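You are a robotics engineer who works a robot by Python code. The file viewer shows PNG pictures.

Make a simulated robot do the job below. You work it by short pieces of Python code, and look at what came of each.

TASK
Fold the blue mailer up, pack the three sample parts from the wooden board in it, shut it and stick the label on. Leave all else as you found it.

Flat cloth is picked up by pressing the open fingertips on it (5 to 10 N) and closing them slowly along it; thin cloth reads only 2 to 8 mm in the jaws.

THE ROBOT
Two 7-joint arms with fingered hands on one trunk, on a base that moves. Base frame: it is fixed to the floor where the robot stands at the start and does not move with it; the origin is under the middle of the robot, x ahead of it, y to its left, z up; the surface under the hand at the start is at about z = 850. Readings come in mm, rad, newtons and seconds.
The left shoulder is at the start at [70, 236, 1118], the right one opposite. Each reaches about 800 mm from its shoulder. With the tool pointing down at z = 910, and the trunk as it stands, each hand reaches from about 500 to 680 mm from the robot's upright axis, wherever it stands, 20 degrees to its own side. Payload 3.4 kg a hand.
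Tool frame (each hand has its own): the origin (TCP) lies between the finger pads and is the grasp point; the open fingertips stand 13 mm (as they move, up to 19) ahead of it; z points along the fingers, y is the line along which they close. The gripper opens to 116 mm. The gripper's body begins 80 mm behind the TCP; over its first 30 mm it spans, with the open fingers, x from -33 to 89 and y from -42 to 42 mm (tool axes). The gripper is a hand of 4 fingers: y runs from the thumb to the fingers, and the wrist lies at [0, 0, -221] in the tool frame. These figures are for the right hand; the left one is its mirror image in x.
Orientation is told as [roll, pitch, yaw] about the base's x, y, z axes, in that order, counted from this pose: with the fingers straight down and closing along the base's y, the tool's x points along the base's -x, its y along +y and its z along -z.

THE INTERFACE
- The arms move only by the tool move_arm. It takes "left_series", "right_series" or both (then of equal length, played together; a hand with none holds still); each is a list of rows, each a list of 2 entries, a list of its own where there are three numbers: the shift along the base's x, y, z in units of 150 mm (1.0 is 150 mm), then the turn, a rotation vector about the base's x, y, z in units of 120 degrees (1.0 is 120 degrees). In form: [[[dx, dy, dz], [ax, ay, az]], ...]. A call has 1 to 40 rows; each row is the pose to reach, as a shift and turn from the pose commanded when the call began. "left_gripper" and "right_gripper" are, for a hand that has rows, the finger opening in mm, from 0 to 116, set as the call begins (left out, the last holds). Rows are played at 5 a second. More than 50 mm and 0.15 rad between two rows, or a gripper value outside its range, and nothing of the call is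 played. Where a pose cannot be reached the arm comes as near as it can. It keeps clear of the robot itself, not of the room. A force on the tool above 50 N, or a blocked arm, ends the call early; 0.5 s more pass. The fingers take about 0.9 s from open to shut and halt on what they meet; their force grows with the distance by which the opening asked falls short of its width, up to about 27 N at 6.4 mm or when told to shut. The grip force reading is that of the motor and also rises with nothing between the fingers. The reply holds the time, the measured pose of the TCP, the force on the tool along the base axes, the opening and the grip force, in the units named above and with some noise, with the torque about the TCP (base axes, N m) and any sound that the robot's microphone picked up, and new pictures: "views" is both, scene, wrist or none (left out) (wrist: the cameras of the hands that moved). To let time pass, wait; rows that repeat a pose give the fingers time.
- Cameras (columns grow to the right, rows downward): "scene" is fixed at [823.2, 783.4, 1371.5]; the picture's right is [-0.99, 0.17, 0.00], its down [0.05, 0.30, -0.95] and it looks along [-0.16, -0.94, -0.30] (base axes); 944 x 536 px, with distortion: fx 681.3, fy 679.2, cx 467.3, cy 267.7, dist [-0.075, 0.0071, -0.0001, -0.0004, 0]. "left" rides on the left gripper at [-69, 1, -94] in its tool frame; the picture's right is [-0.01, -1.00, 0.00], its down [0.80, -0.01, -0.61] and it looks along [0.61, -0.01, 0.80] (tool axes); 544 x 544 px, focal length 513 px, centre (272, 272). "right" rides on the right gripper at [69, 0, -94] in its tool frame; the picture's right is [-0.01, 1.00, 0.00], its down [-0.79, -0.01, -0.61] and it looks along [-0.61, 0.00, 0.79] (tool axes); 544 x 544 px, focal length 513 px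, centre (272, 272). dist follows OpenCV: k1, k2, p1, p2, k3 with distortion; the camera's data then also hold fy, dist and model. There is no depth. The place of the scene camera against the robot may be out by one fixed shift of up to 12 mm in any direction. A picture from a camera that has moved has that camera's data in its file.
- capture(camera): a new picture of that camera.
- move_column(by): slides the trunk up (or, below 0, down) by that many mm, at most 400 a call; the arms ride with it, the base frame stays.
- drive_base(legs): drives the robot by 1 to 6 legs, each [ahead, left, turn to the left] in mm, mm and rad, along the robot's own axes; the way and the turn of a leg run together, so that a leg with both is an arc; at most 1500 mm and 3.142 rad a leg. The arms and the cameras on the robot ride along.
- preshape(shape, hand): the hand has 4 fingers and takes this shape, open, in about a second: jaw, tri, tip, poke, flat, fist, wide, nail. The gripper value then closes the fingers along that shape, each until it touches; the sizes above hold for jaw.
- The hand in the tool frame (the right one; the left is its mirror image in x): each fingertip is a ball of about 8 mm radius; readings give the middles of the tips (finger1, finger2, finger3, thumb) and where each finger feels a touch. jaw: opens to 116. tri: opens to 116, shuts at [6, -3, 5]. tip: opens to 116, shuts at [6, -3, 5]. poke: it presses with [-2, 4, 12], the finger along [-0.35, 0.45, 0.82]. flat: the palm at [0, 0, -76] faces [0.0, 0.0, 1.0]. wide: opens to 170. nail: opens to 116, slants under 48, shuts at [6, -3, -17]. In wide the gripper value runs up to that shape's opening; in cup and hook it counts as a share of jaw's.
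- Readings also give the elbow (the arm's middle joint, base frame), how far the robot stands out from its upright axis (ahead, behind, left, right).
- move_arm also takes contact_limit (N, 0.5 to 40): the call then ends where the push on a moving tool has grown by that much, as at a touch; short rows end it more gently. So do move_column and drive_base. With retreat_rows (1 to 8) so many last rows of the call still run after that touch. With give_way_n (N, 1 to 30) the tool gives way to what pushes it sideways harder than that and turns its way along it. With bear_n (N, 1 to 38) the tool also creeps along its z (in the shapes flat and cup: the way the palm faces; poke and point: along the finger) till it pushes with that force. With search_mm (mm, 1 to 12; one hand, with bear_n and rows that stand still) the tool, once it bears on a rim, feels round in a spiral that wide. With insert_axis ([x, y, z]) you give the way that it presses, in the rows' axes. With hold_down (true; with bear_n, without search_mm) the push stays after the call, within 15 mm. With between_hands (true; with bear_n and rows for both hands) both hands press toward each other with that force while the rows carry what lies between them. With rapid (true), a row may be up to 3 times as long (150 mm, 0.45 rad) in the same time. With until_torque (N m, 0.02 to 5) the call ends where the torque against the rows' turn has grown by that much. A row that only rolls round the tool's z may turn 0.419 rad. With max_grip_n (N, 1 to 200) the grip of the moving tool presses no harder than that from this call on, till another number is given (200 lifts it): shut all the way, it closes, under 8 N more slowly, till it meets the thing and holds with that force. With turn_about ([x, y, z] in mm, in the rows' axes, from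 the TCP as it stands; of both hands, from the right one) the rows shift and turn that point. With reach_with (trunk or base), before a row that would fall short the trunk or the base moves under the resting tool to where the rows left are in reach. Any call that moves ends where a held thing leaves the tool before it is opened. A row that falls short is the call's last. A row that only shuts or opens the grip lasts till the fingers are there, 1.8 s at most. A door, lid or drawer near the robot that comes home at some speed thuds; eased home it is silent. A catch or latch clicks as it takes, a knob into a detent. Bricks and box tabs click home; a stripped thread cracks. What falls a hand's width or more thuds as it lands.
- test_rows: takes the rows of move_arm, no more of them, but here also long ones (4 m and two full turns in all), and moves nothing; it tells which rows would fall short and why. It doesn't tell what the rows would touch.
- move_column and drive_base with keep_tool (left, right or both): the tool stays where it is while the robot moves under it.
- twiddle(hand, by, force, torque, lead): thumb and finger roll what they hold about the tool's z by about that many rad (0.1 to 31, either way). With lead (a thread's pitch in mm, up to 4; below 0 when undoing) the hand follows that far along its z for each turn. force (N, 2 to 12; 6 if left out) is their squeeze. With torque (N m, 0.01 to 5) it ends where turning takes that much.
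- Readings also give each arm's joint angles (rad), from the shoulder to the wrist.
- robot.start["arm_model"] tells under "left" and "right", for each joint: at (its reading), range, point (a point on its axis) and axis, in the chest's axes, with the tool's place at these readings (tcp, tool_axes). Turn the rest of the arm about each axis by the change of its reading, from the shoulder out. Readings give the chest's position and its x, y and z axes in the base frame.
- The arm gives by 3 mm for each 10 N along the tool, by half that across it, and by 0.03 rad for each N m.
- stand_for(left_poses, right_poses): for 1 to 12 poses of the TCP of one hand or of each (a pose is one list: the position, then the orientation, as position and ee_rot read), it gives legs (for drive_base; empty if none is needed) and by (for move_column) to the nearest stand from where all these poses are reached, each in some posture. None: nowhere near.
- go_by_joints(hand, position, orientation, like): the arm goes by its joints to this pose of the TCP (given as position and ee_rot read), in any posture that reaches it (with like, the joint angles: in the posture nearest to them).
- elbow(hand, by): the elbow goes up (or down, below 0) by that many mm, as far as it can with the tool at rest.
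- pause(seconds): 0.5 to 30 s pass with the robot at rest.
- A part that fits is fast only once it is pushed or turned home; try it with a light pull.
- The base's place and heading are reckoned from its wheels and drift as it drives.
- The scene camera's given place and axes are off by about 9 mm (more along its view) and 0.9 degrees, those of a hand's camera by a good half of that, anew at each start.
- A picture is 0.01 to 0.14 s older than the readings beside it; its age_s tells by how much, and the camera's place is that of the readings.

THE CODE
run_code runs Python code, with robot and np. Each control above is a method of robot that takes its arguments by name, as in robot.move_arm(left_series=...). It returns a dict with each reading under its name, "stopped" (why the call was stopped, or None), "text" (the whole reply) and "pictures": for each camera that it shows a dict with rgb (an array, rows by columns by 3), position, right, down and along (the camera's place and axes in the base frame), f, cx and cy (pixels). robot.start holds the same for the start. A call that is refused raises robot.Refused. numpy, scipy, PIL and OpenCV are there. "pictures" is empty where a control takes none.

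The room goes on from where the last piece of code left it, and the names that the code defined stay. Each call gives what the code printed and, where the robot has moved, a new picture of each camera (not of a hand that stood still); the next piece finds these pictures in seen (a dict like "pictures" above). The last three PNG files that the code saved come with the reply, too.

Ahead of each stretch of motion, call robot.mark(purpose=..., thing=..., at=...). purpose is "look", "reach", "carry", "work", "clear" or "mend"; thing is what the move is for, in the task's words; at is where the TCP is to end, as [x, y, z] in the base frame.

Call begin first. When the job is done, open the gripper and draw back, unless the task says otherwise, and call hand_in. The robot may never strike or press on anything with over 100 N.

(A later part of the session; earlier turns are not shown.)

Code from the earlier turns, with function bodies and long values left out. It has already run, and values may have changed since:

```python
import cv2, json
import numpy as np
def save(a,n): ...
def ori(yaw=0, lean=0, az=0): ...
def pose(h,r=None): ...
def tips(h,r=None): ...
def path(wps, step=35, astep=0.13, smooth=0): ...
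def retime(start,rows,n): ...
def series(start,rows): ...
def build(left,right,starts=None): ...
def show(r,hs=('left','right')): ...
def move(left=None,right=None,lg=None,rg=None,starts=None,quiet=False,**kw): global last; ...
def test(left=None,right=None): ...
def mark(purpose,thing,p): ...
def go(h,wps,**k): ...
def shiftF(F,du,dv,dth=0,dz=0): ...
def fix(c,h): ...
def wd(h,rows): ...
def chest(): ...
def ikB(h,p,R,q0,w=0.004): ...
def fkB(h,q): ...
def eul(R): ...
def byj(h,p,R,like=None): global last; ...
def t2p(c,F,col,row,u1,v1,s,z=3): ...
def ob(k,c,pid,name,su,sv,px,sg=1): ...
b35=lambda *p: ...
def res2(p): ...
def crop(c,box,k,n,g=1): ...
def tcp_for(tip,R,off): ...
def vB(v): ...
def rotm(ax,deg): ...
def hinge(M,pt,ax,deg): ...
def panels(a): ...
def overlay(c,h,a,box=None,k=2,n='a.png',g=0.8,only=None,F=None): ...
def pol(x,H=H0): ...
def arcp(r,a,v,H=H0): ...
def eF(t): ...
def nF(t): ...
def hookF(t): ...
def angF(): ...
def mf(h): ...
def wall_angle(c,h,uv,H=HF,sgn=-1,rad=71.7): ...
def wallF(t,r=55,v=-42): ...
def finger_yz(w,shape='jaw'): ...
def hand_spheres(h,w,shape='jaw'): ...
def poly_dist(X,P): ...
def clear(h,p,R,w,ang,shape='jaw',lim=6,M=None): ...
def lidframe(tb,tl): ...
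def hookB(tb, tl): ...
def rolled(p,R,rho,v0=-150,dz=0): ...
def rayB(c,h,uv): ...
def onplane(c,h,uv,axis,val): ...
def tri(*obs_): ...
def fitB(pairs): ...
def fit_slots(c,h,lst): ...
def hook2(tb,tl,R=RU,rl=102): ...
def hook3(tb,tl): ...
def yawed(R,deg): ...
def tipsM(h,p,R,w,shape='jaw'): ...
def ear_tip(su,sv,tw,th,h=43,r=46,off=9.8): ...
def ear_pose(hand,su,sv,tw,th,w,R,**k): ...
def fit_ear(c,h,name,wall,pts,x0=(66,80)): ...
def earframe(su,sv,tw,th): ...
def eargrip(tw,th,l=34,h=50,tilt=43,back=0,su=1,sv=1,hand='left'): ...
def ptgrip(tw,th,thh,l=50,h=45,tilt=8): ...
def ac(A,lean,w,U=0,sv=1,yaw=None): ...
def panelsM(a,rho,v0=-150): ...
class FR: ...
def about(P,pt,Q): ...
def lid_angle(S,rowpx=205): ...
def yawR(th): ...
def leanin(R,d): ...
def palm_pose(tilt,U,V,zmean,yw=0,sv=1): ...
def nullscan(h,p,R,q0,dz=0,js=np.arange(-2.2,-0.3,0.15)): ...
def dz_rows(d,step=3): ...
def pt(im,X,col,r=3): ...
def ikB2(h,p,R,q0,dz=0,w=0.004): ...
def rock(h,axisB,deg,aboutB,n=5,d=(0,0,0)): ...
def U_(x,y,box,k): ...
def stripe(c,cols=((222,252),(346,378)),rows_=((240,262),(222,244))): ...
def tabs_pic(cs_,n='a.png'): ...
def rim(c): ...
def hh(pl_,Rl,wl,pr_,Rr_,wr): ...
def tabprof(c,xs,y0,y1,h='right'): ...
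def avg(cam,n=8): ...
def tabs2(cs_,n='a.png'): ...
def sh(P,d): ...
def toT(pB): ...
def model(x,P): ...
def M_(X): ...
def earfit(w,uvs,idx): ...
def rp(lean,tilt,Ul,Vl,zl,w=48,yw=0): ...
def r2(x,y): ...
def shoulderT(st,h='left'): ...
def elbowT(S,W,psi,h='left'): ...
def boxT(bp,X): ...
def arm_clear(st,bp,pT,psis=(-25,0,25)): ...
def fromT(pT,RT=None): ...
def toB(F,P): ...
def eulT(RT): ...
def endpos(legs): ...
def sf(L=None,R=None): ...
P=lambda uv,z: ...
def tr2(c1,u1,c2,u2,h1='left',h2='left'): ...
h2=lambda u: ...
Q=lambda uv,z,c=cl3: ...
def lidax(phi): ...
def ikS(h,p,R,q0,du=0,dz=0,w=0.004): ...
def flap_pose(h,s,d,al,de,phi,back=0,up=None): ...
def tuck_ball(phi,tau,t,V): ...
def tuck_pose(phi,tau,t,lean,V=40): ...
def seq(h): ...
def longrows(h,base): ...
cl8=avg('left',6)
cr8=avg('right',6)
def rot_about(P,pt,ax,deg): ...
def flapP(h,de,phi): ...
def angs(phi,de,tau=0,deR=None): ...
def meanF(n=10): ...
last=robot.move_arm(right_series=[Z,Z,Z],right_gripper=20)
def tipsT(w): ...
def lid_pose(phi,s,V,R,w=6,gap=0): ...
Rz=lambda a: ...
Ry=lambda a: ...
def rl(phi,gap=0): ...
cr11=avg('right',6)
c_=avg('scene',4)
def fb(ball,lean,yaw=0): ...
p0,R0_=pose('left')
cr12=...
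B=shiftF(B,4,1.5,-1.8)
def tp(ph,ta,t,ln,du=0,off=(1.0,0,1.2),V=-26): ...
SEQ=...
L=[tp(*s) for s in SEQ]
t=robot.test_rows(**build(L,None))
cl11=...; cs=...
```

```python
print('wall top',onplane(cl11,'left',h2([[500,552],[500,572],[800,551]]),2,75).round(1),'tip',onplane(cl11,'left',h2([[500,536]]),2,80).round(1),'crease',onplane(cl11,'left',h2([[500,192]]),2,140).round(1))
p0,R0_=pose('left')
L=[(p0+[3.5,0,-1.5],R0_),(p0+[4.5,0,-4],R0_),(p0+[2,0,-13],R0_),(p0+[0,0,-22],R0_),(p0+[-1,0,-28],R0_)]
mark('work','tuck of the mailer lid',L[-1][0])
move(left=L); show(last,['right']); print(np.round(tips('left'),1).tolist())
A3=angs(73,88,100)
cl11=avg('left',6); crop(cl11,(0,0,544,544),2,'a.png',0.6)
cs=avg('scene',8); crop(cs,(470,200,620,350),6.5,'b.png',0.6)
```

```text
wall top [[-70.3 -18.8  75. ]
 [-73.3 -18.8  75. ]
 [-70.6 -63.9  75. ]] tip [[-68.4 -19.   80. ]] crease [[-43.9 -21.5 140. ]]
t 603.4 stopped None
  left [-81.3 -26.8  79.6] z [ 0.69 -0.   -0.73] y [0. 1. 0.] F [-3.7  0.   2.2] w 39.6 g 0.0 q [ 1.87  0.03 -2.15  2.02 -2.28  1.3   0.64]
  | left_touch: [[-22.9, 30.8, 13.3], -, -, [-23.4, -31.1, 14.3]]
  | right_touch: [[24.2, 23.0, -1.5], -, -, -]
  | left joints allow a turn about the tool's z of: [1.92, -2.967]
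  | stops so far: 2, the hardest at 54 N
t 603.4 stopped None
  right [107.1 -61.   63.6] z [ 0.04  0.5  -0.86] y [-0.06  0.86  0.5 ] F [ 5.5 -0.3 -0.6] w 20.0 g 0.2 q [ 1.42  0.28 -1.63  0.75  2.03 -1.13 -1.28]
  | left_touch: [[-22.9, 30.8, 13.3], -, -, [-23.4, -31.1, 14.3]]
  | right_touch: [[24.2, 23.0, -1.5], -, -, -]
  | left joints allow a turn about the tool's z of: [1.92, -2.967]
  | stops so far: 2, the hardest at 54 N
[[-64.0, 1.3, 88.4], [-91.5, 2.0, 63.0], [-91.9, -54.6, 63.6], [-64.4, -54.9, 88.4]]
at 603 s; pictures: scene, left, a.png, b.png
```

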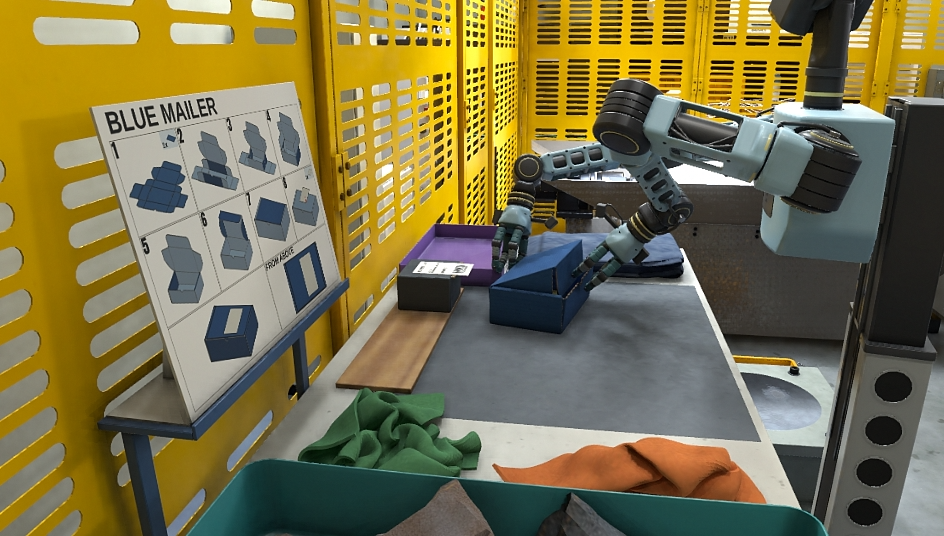

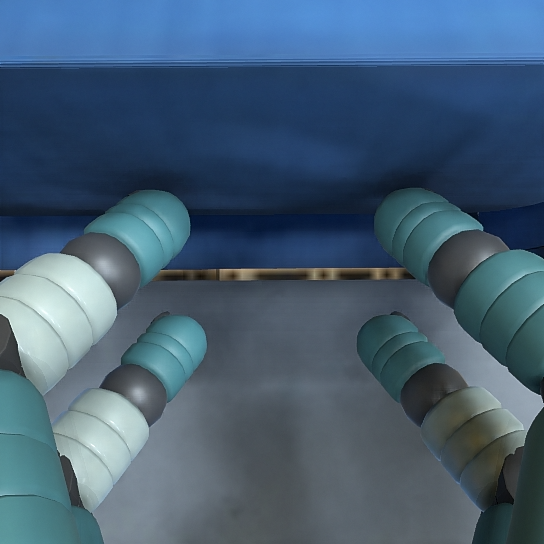

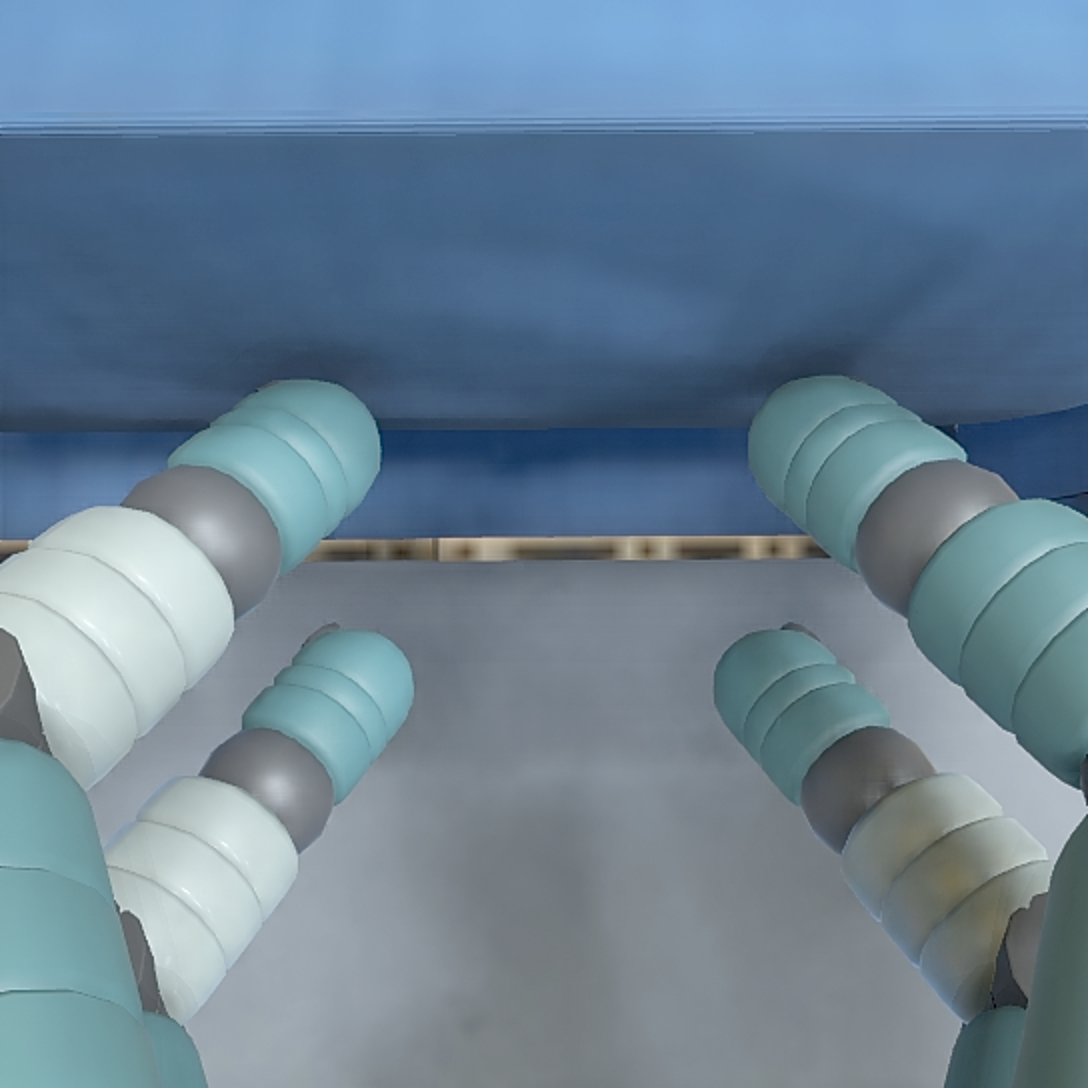

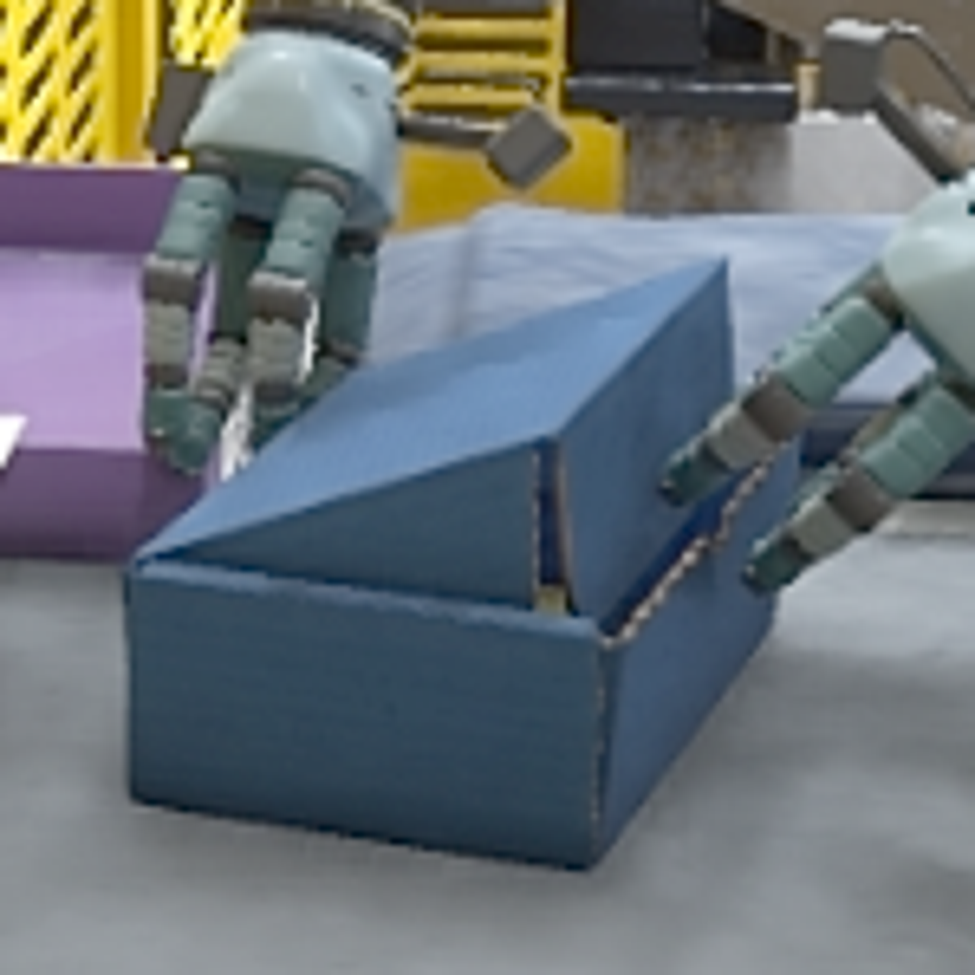

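```python
B=shiftF(B,4,0.5,-0.4)
p0,R0_=pose('left'); print(p0.round(1))
RV=ori(0)
L=[(p0+[-6,0,-1.5],R0_),(p0+[-15,0,1],R0_)]+path([(p0+[-15,0,1],R0_),fb((-82,-20,122),33),fb((-58,-10,160),16),(np.array([-22,-2,158.]),ori(0,3,180)),(np.array([-16,0,138.]),RV)],step=30,astep=0.135,smooth=1)
L+=[(np.array([-20,0,122.]),RV),(np.array([-22.5,0,106.]),RV),(np.array([-23,0,95.]),RV),(np.array([-23,0,89.]),RV)]
A3=angs(68,88,95)
for p,R in L: print(p.round(),clear('left',p,R,40,A3,lim=6) if p[2]>125 or p[0]<-60 else '',hh(p,R,40,*pose('right'),20)[0])
test(left=L)
```

```text
[-85.2 -27.9  79.6]
[-91. -28.  78.] {'tht/tuck': 1.0, 'f1t/tuck': 1.1} 103.1
[-100.  -28.   81.] {} 109.5
[-99. -23. 103.] {} 102.5
[-95. -18. 123.] {} 96.3
[-87. -14. 141.] {} 90.4
[-74. -10. 154.] {} 82.8
[-53.  -6. 159.] {} 70.8
[-31.  -3. 153.] {} 58.3
[-16.   0. 138.] {'f2t/lid': 5.8, 'f3t/lid': 5.8} 48.4
[-20.   0. 122.]  44.8
[-22.   0. 106.]  43.1
[-23.   0.  95.]  43.6
[-23.   0.  89.]  44.5
TEST every row is in reach
left fingertips at the last pose, as now bent (base frame): [[464.0, -464.0, 933.0], [432.0, -443.0, 933.0], [401.0, -489.0, 934.0], [433.0, -510.0, 933.0]]
at 603 s; pictures: scene
```

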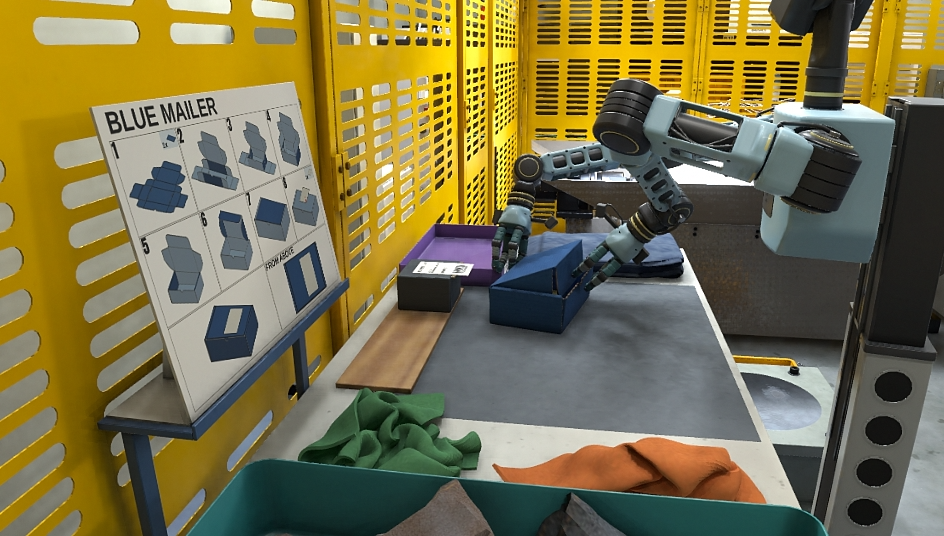

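```python
mark('reach','lid of the mailer',L[8][0])
move(left=L[:9]); show(last,['right'])
cl11=avg('left',6); crop(cl11,(0,0,544,544),2,'a.png',0.6)
cs=avg('scene',8); overlay(cs,'scene',A3,box=(470,200,620,350),k=6.5,n='b.png',g=0.6,only=['lid','sideL'])
```

```text
t 605.7 stopped None
  left [-14.9   0.1 138.1] z [-0.01  0.   -1.  ] y [-0.  1.  0.] F [ 1.5 -0.9  3.9] w 39.0 g 0.1 q [ 1.78  0.15 -1.85  1.25 -1.3   1.41 -0.53]
  | left_touch: [-, [23.4, 29.8, 14.1], [22.6, -29.7, 13.9], -]
  | right_touch: [[25.9, 22.4, -1.2], -, -, -]
  | left joints allow a turn about the tool's z of: [2.443, -3.665]
  | stops so far: 2, the hardest at 54 N
t 605.7 stopped None
  right [102.7 -60.8  63.6] z [ 0.04  0.5  -0.86] y [-0.07  0.86  0.5 ] F [ 0.9 -0.1 -0.8] w 19.7 g 0.1 q [ 1.42  0.28 -1.64  0.76  2.03 -1.13 -1.28]
  | left_touch: [-, [23.4, 29.8, 14.1], [22.6, -29.7, 13.9], -]
  | right_touch: [[25.9, 22.4, -1.2], -, -, -]
  | left joints allow a turn about the tool's z of: [2.443, -3.665]
  | stops so far: 2, the hardest at 54 N
at 606 s; pictures: scene, left, a.png, b.png
```

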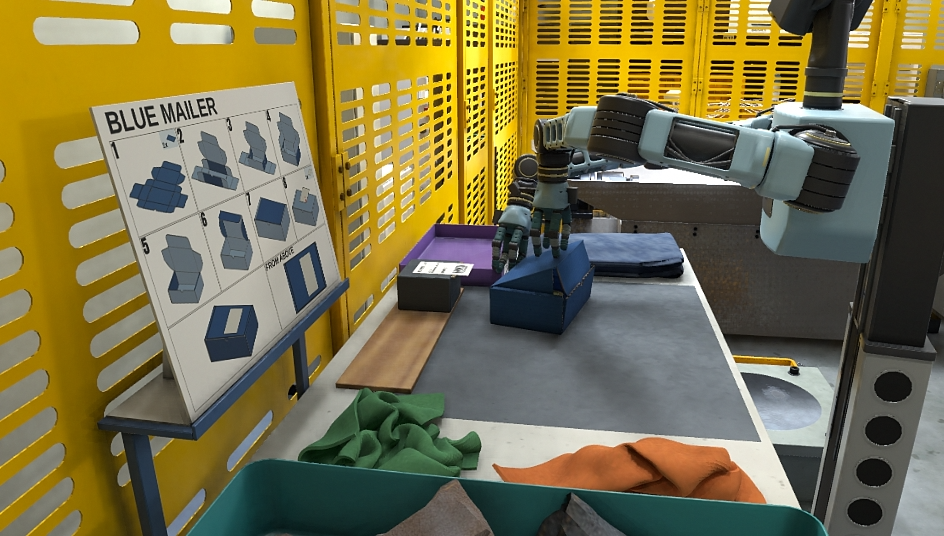

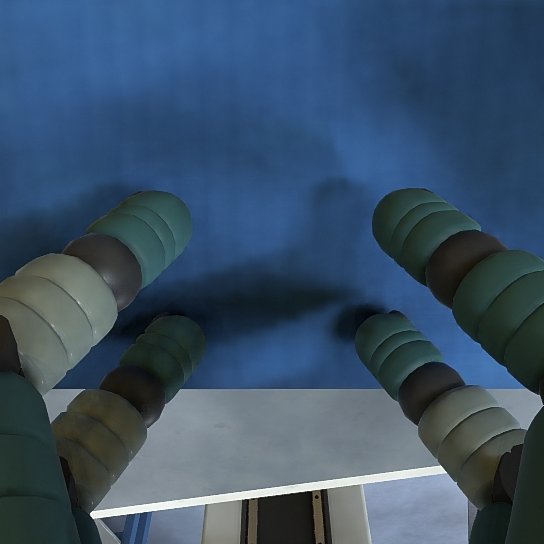

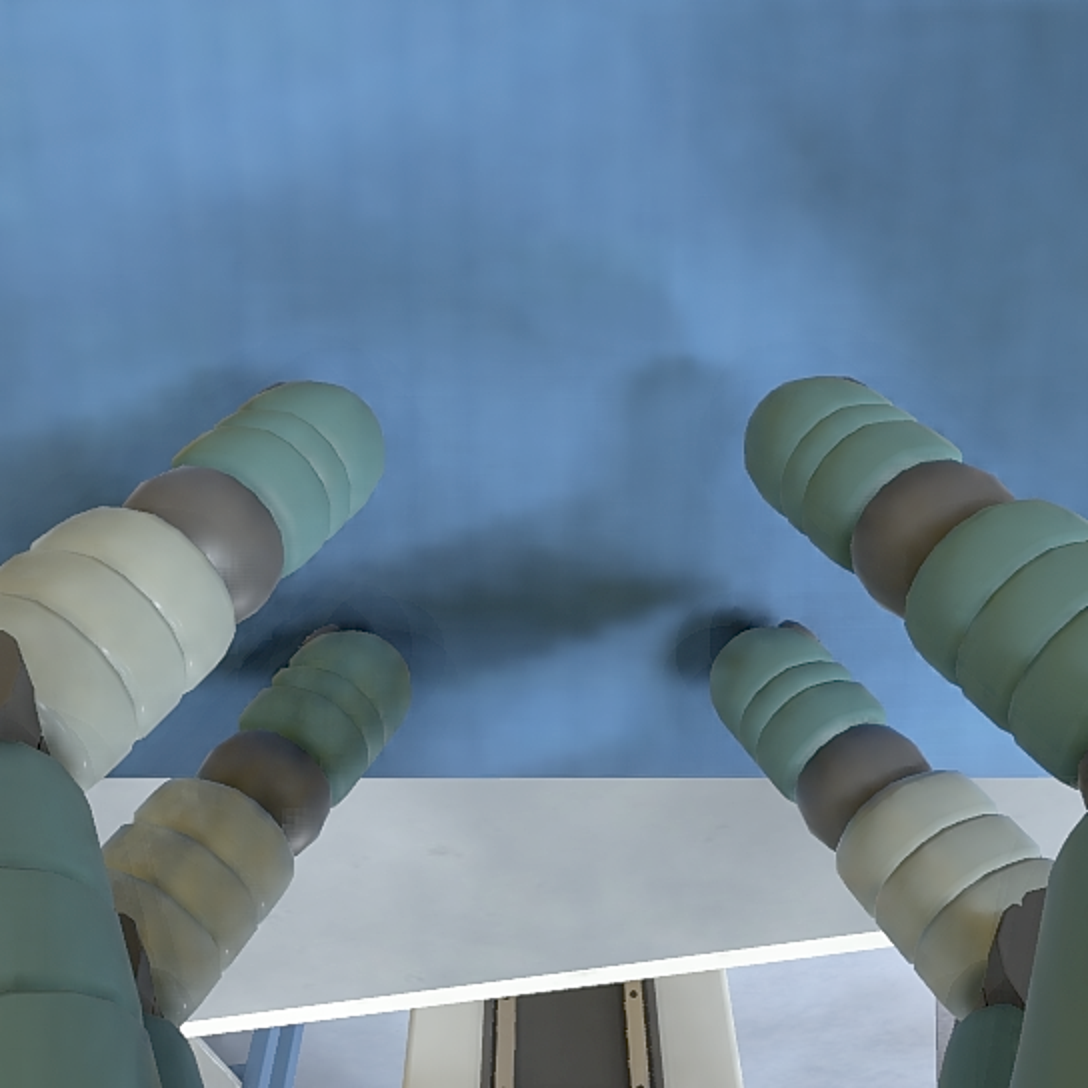

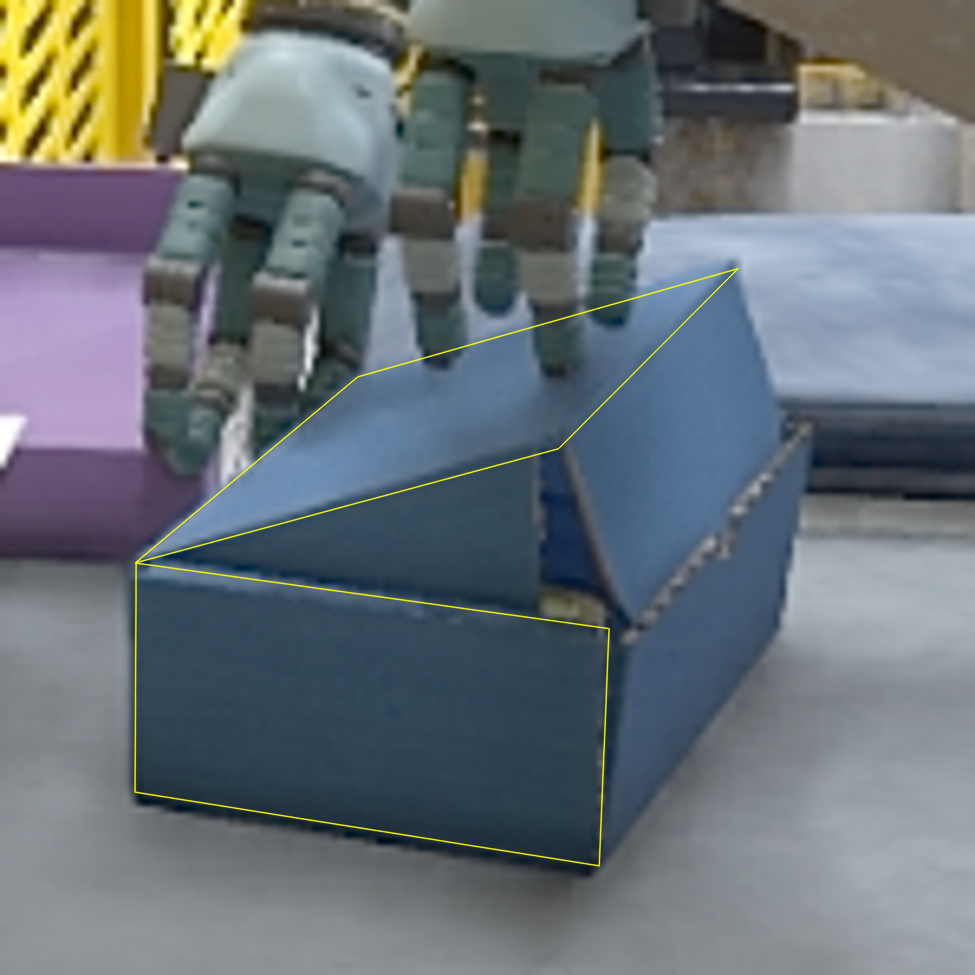

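```python
L2=[(np.array([-19,0,124.]),RV),(np.array([-21.5,0,110.]),RV),(np.array([-22.5,0,96.]),RV),(np.array([-22.5,0,80.]),RV)]
mark('work','lid of the mailer',(-22.5,0,86))
move(left=L2,contact_limit=12); show(last,['right']); print(np.round(tips('left'),1).tolist())
A4=angs(90,88,86)
cl11=avg('left',6); crop(cl11,(0,0,544,544),2,'a.png',0.6)
cs=avg('scene',8); crop(cs,(470,200,620,350),6.5,'b.png',0.6)
cr12=avg('right',6); crop(cr12,(0,0,544,544),2,'c.png',0.6)
```

```text
t 608.9 stopped stopped in row 4 (left hand): the force on the tool changed by as much as was asked; the commanded pose now lies on the row's line, as far along as the tool got
  left [-20.9   0.5  85.8] z [ 0.02  0.   -1.  ] y [-0.  1.  0.] F [ 0.1 -1.4  1.5] w 40.2 g 0.0 q [ 1.7   0.16 -1.9   1.32 -1.38  1.3  -0.48]
  | left_touch: [[-23.1, 29.3, 13.4], -, -, [-23.1, -31.0, 13.3]]
  | right_touch: [[26.4, 22.1, -2.2], -, -, -]
  | left joints allow a turn about the tool's z of: [2.443, -3.665]
  | stops so far: 2, the hardest at 54 N
  | stopped in row 4 (left hand): the force on the tool changed by as much as was asked; the commanded pose now lies on the row's line, as far along as the tool got
t 608.9 stopped stopped in row 4 (left hand): the force on the tool changed by as much as was asked; the commanded pose now lies on the row's line, as far along as the tool got
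  right [102.5 -60.8  63.4] z [ 0.04  0.5  -0.86] y [-0.07  0.86  0.5 ] F [1.2 0.6 0.1] w 19.7 g 0.0 q [ 1.42  0.28 -1.63  0.75  2.03 -1.13 -1.28]
  | left_touch: [[-23.1, 29.3, 13.4], -, -, [-23.1, -31.0, 13.3]]
  | right_touch: [[26.4, 22.1, -2.2], -, -, -]
  | left joints allow a turn about the tool's z of: [2.443, -3.665]
  | stops so far: 2, the hardest at 54 N
  | stopped in row 4 (left hand): the force on the tool changed by as much as was asked; the commanded pose now lies on the row's line, as far along as the tool got
[[-1.7, 27.4, 82.4], [-39.8, 28.8, 80.3], [-39.9, -27.7, 80.4], [-1.5, -27.0, 82.7]]
at 609 s; pictures: scene, left, a.png, b.png, c.png
```

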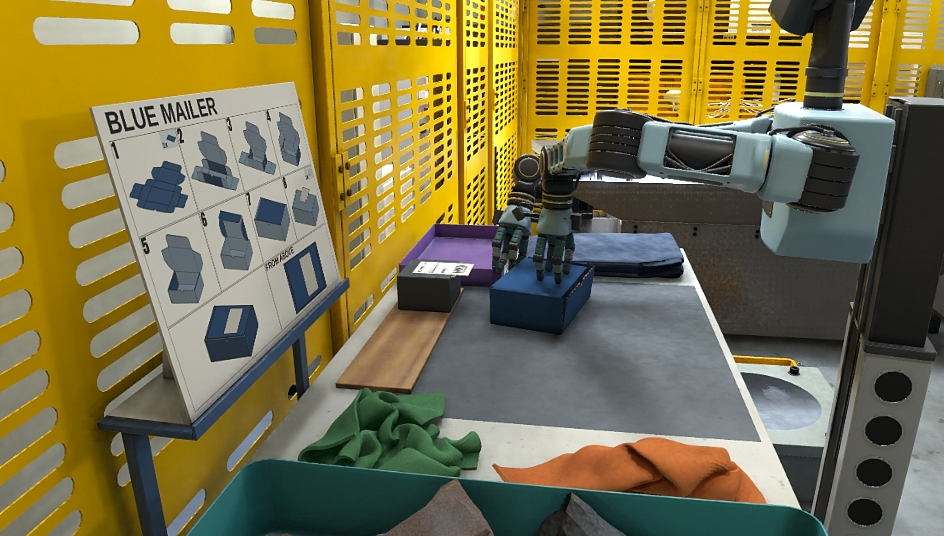

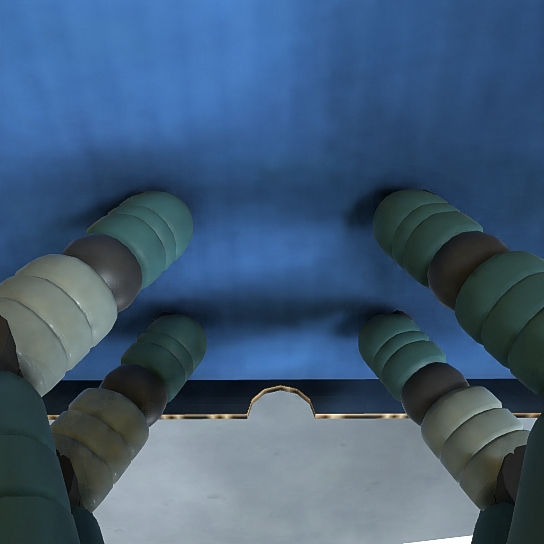

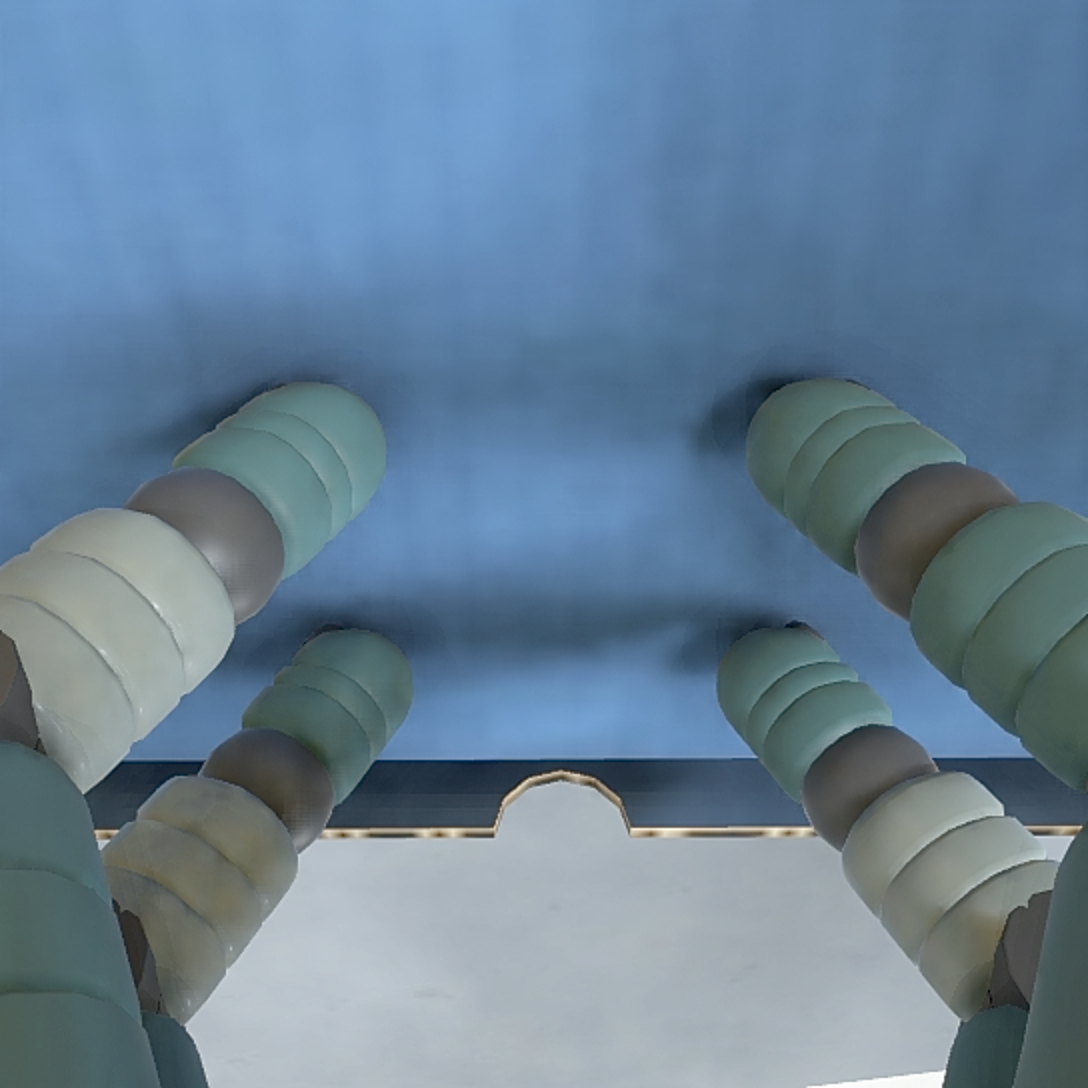

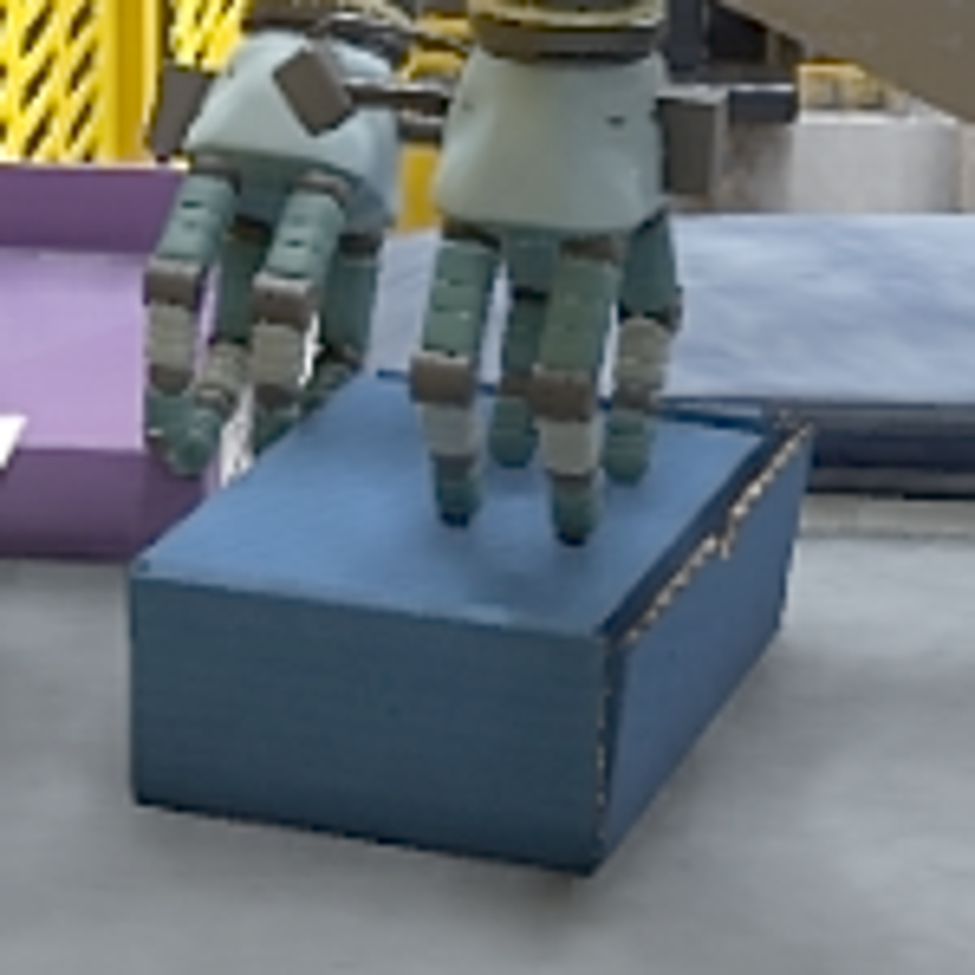

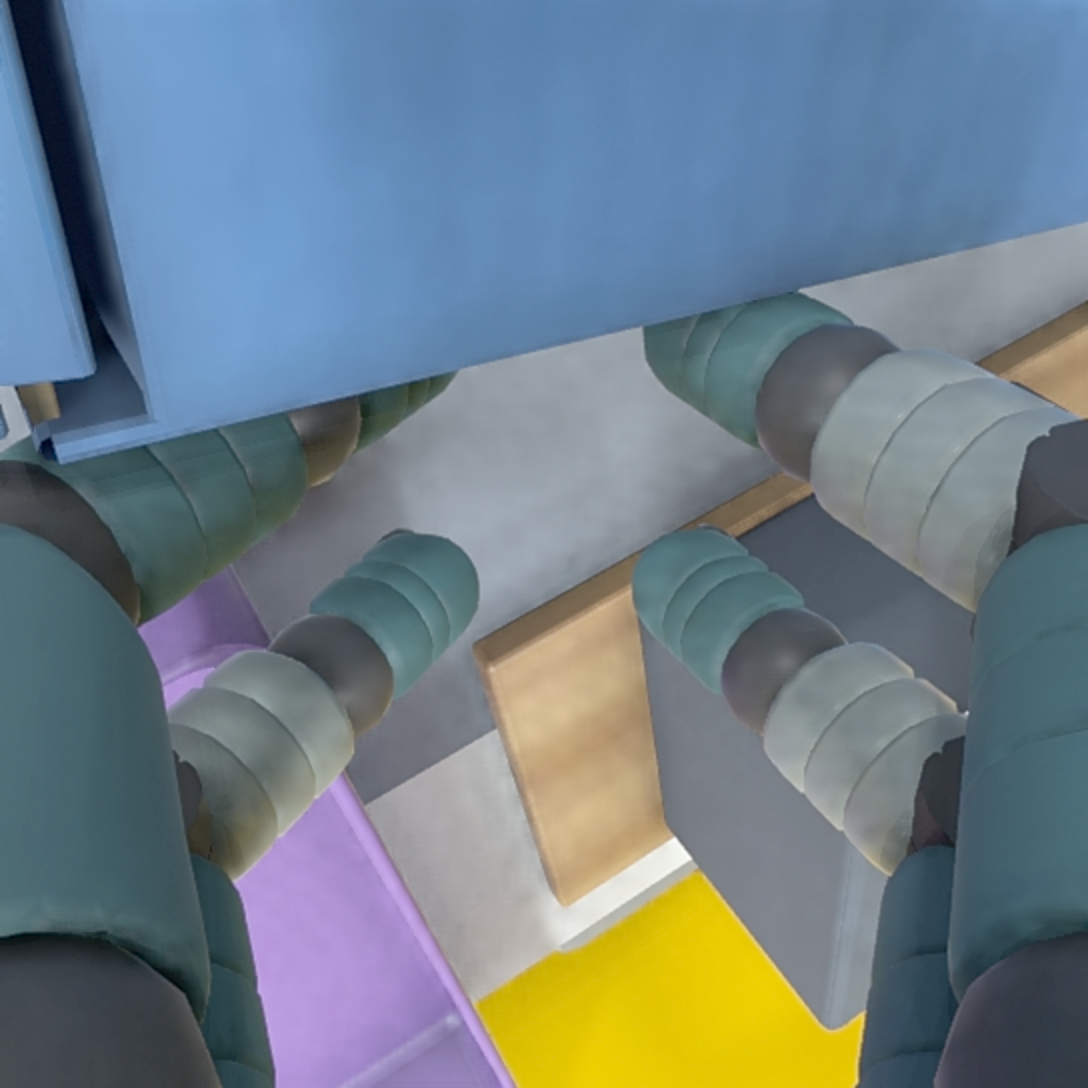

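```python
print('wall top',onplane(cl11,'left',h2([[400,832],[700,831],[1060,830]]),2,74.5).round(1),'notch',onplane(cl11,'left',h2([[498,832],[628,832]]),2,74.5).round(1))
print('lid edge',onplane(cl11,'left',h2([[140,761],[560,759],[1040,757]]),2,71).round(1))
print('back edge',onplane(cr12,'right',h2([[62,463],[460,370],[1080,224]]),2,74.5).round(1),'strip end',onplane(cr12,'right',h2([[92,374]]),2,76.5).round(1))
print('scene feet',onplane(cs,'scene',np.array([[470+592/6.5,200+876/6.5],[470+134/6.5,200+803/6.5]]),2,0).round(1))
crop(cs,(550,255,605,340),12,'b.png',0.5)
```

```text
wall top [[-79.   25.3  74.5]
 [-79.4 -22.9  74.5]
 [-80.  -81.   74.5]] notch [[-79.2   9.6  74.5]
 [-79.5 -11.3  74.5]]
lid edge [[-65.7  64.8  71. ]
 [-66.   -0.3  71. ]
 [-66.5 -75.3  71. ]]
back edge [[  74.8 -111.7   74.5]
 [  74.9  -78.8   74.5]
 [  75.2    5.5   74.5]] strip end [[  67.  -108.3   76.5]]
scene feet [[-74.1 119.9   0. ]
 [ 69.2 120.1   0. ]]
at 609 s; pictures: b.png
```

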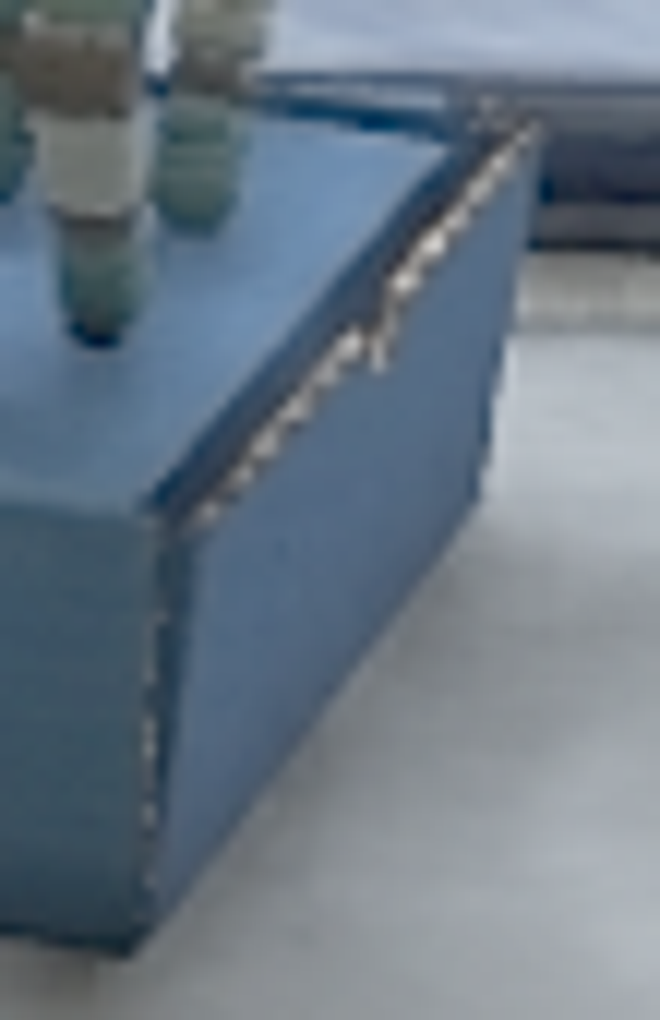

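```python
B=shiftF(B,-1.5,-0.5,-0.2)
crop(cr8,(0,90,180,220),6,'a.png',0.8); crop(cl8,(0,0,120,150),6,'b.png',0.8); crop(cr11,(270,340,450,520),6,'c.png',0.8)
sc=lambda x,y:np.array([380+(x+.5)/6-.5,210+(y+.5)/6-.5])
print('near-right',tri((cr11,'right',h2([[619,783]])),(c_,'scene',[sc(566,325)]),(cr8,'right',h2([[220,241]]))))
print('far-right',tri((cr11,'right',h2([[663,981]])),(c_,'scene',[sc(247,309)])))
print('far-left',tri((cr11,'right',h2([[860,905]])),(c_,'scene',[sc(195,379)]),(cr8,'right',h2([[64,378]]))))
print('near-left',tri((cl8,'left',h2([[156,90]])),(c_,'scene',[sc(529,396)])))
```

```text
near-right (array([151.7,  12.8,  83.4]), [1.6, 1.6, 1.8])
far-right (array([264.9,  39.9,  83. ]), [0.3, 1.2])
far-left (array([244.8, 114.9,  84.8]), [1.3, 3.4, 1.9])
near-left (array([133.4,  83.6,  79.7]), [0.4, 1.6])
at 609 s; pictures: a.png, b.png, c.png
```

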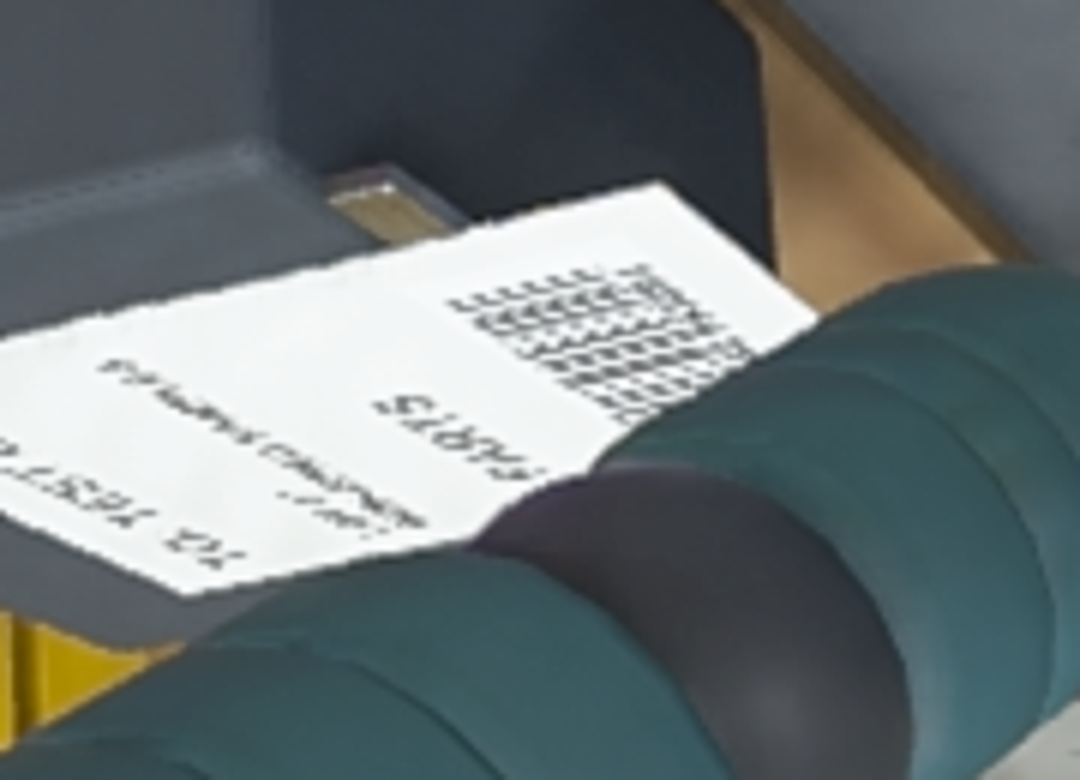

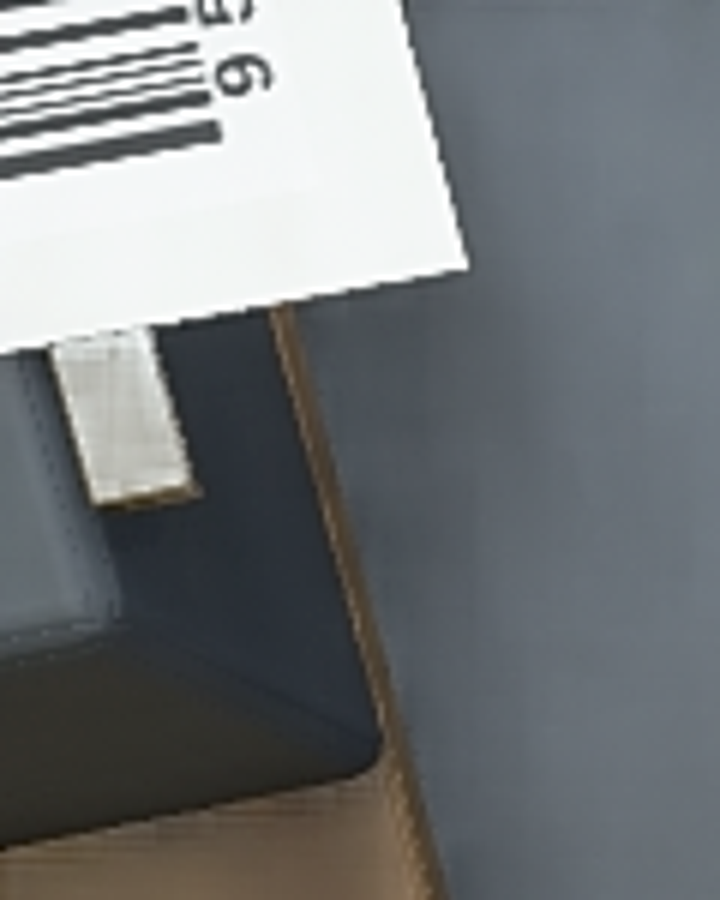

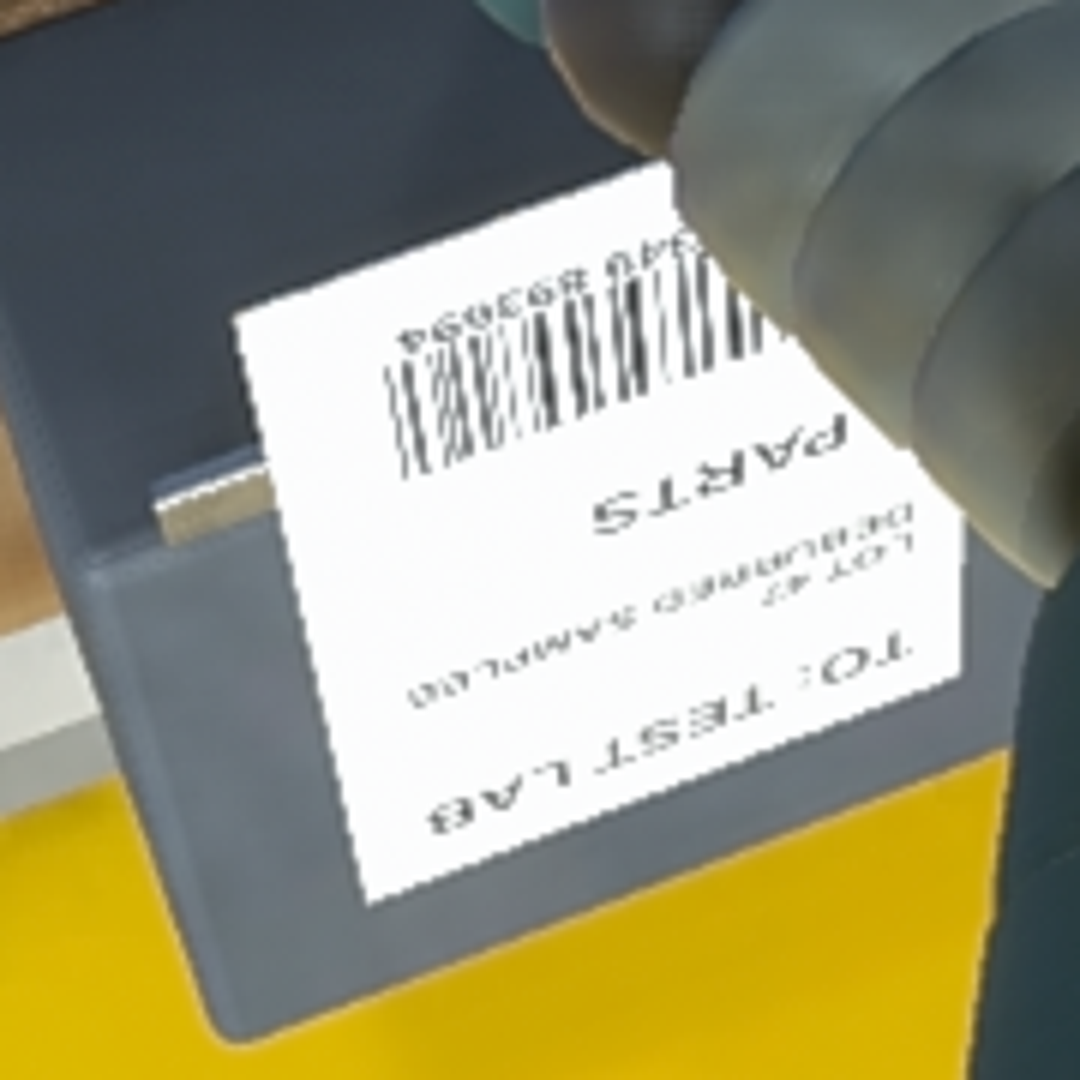

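```python
c_=avg('scene',30)
src=np.float32([[91,107],[294,81],[340,280],[190,421]]); Wd,Hd=1400,1400
M=cv2.getPerspectiveTransform(src,np.float32([[0,0],[Wd,0],[Wd,Hd],[0,Hd]]))
im=cv2.warpPerspective(c_['rgb'],M,(Wd,Hd),flags=cv2.INTER_CUBIC); im=np.clip((im/255.)**0.75*255,0,255).astype(np.uint8); save(im,'a.png')
crop(c_,(185,225,345,385),7,'b.png',0.7)
```

```text
at 609 s; pictures: a.png, b.png
```

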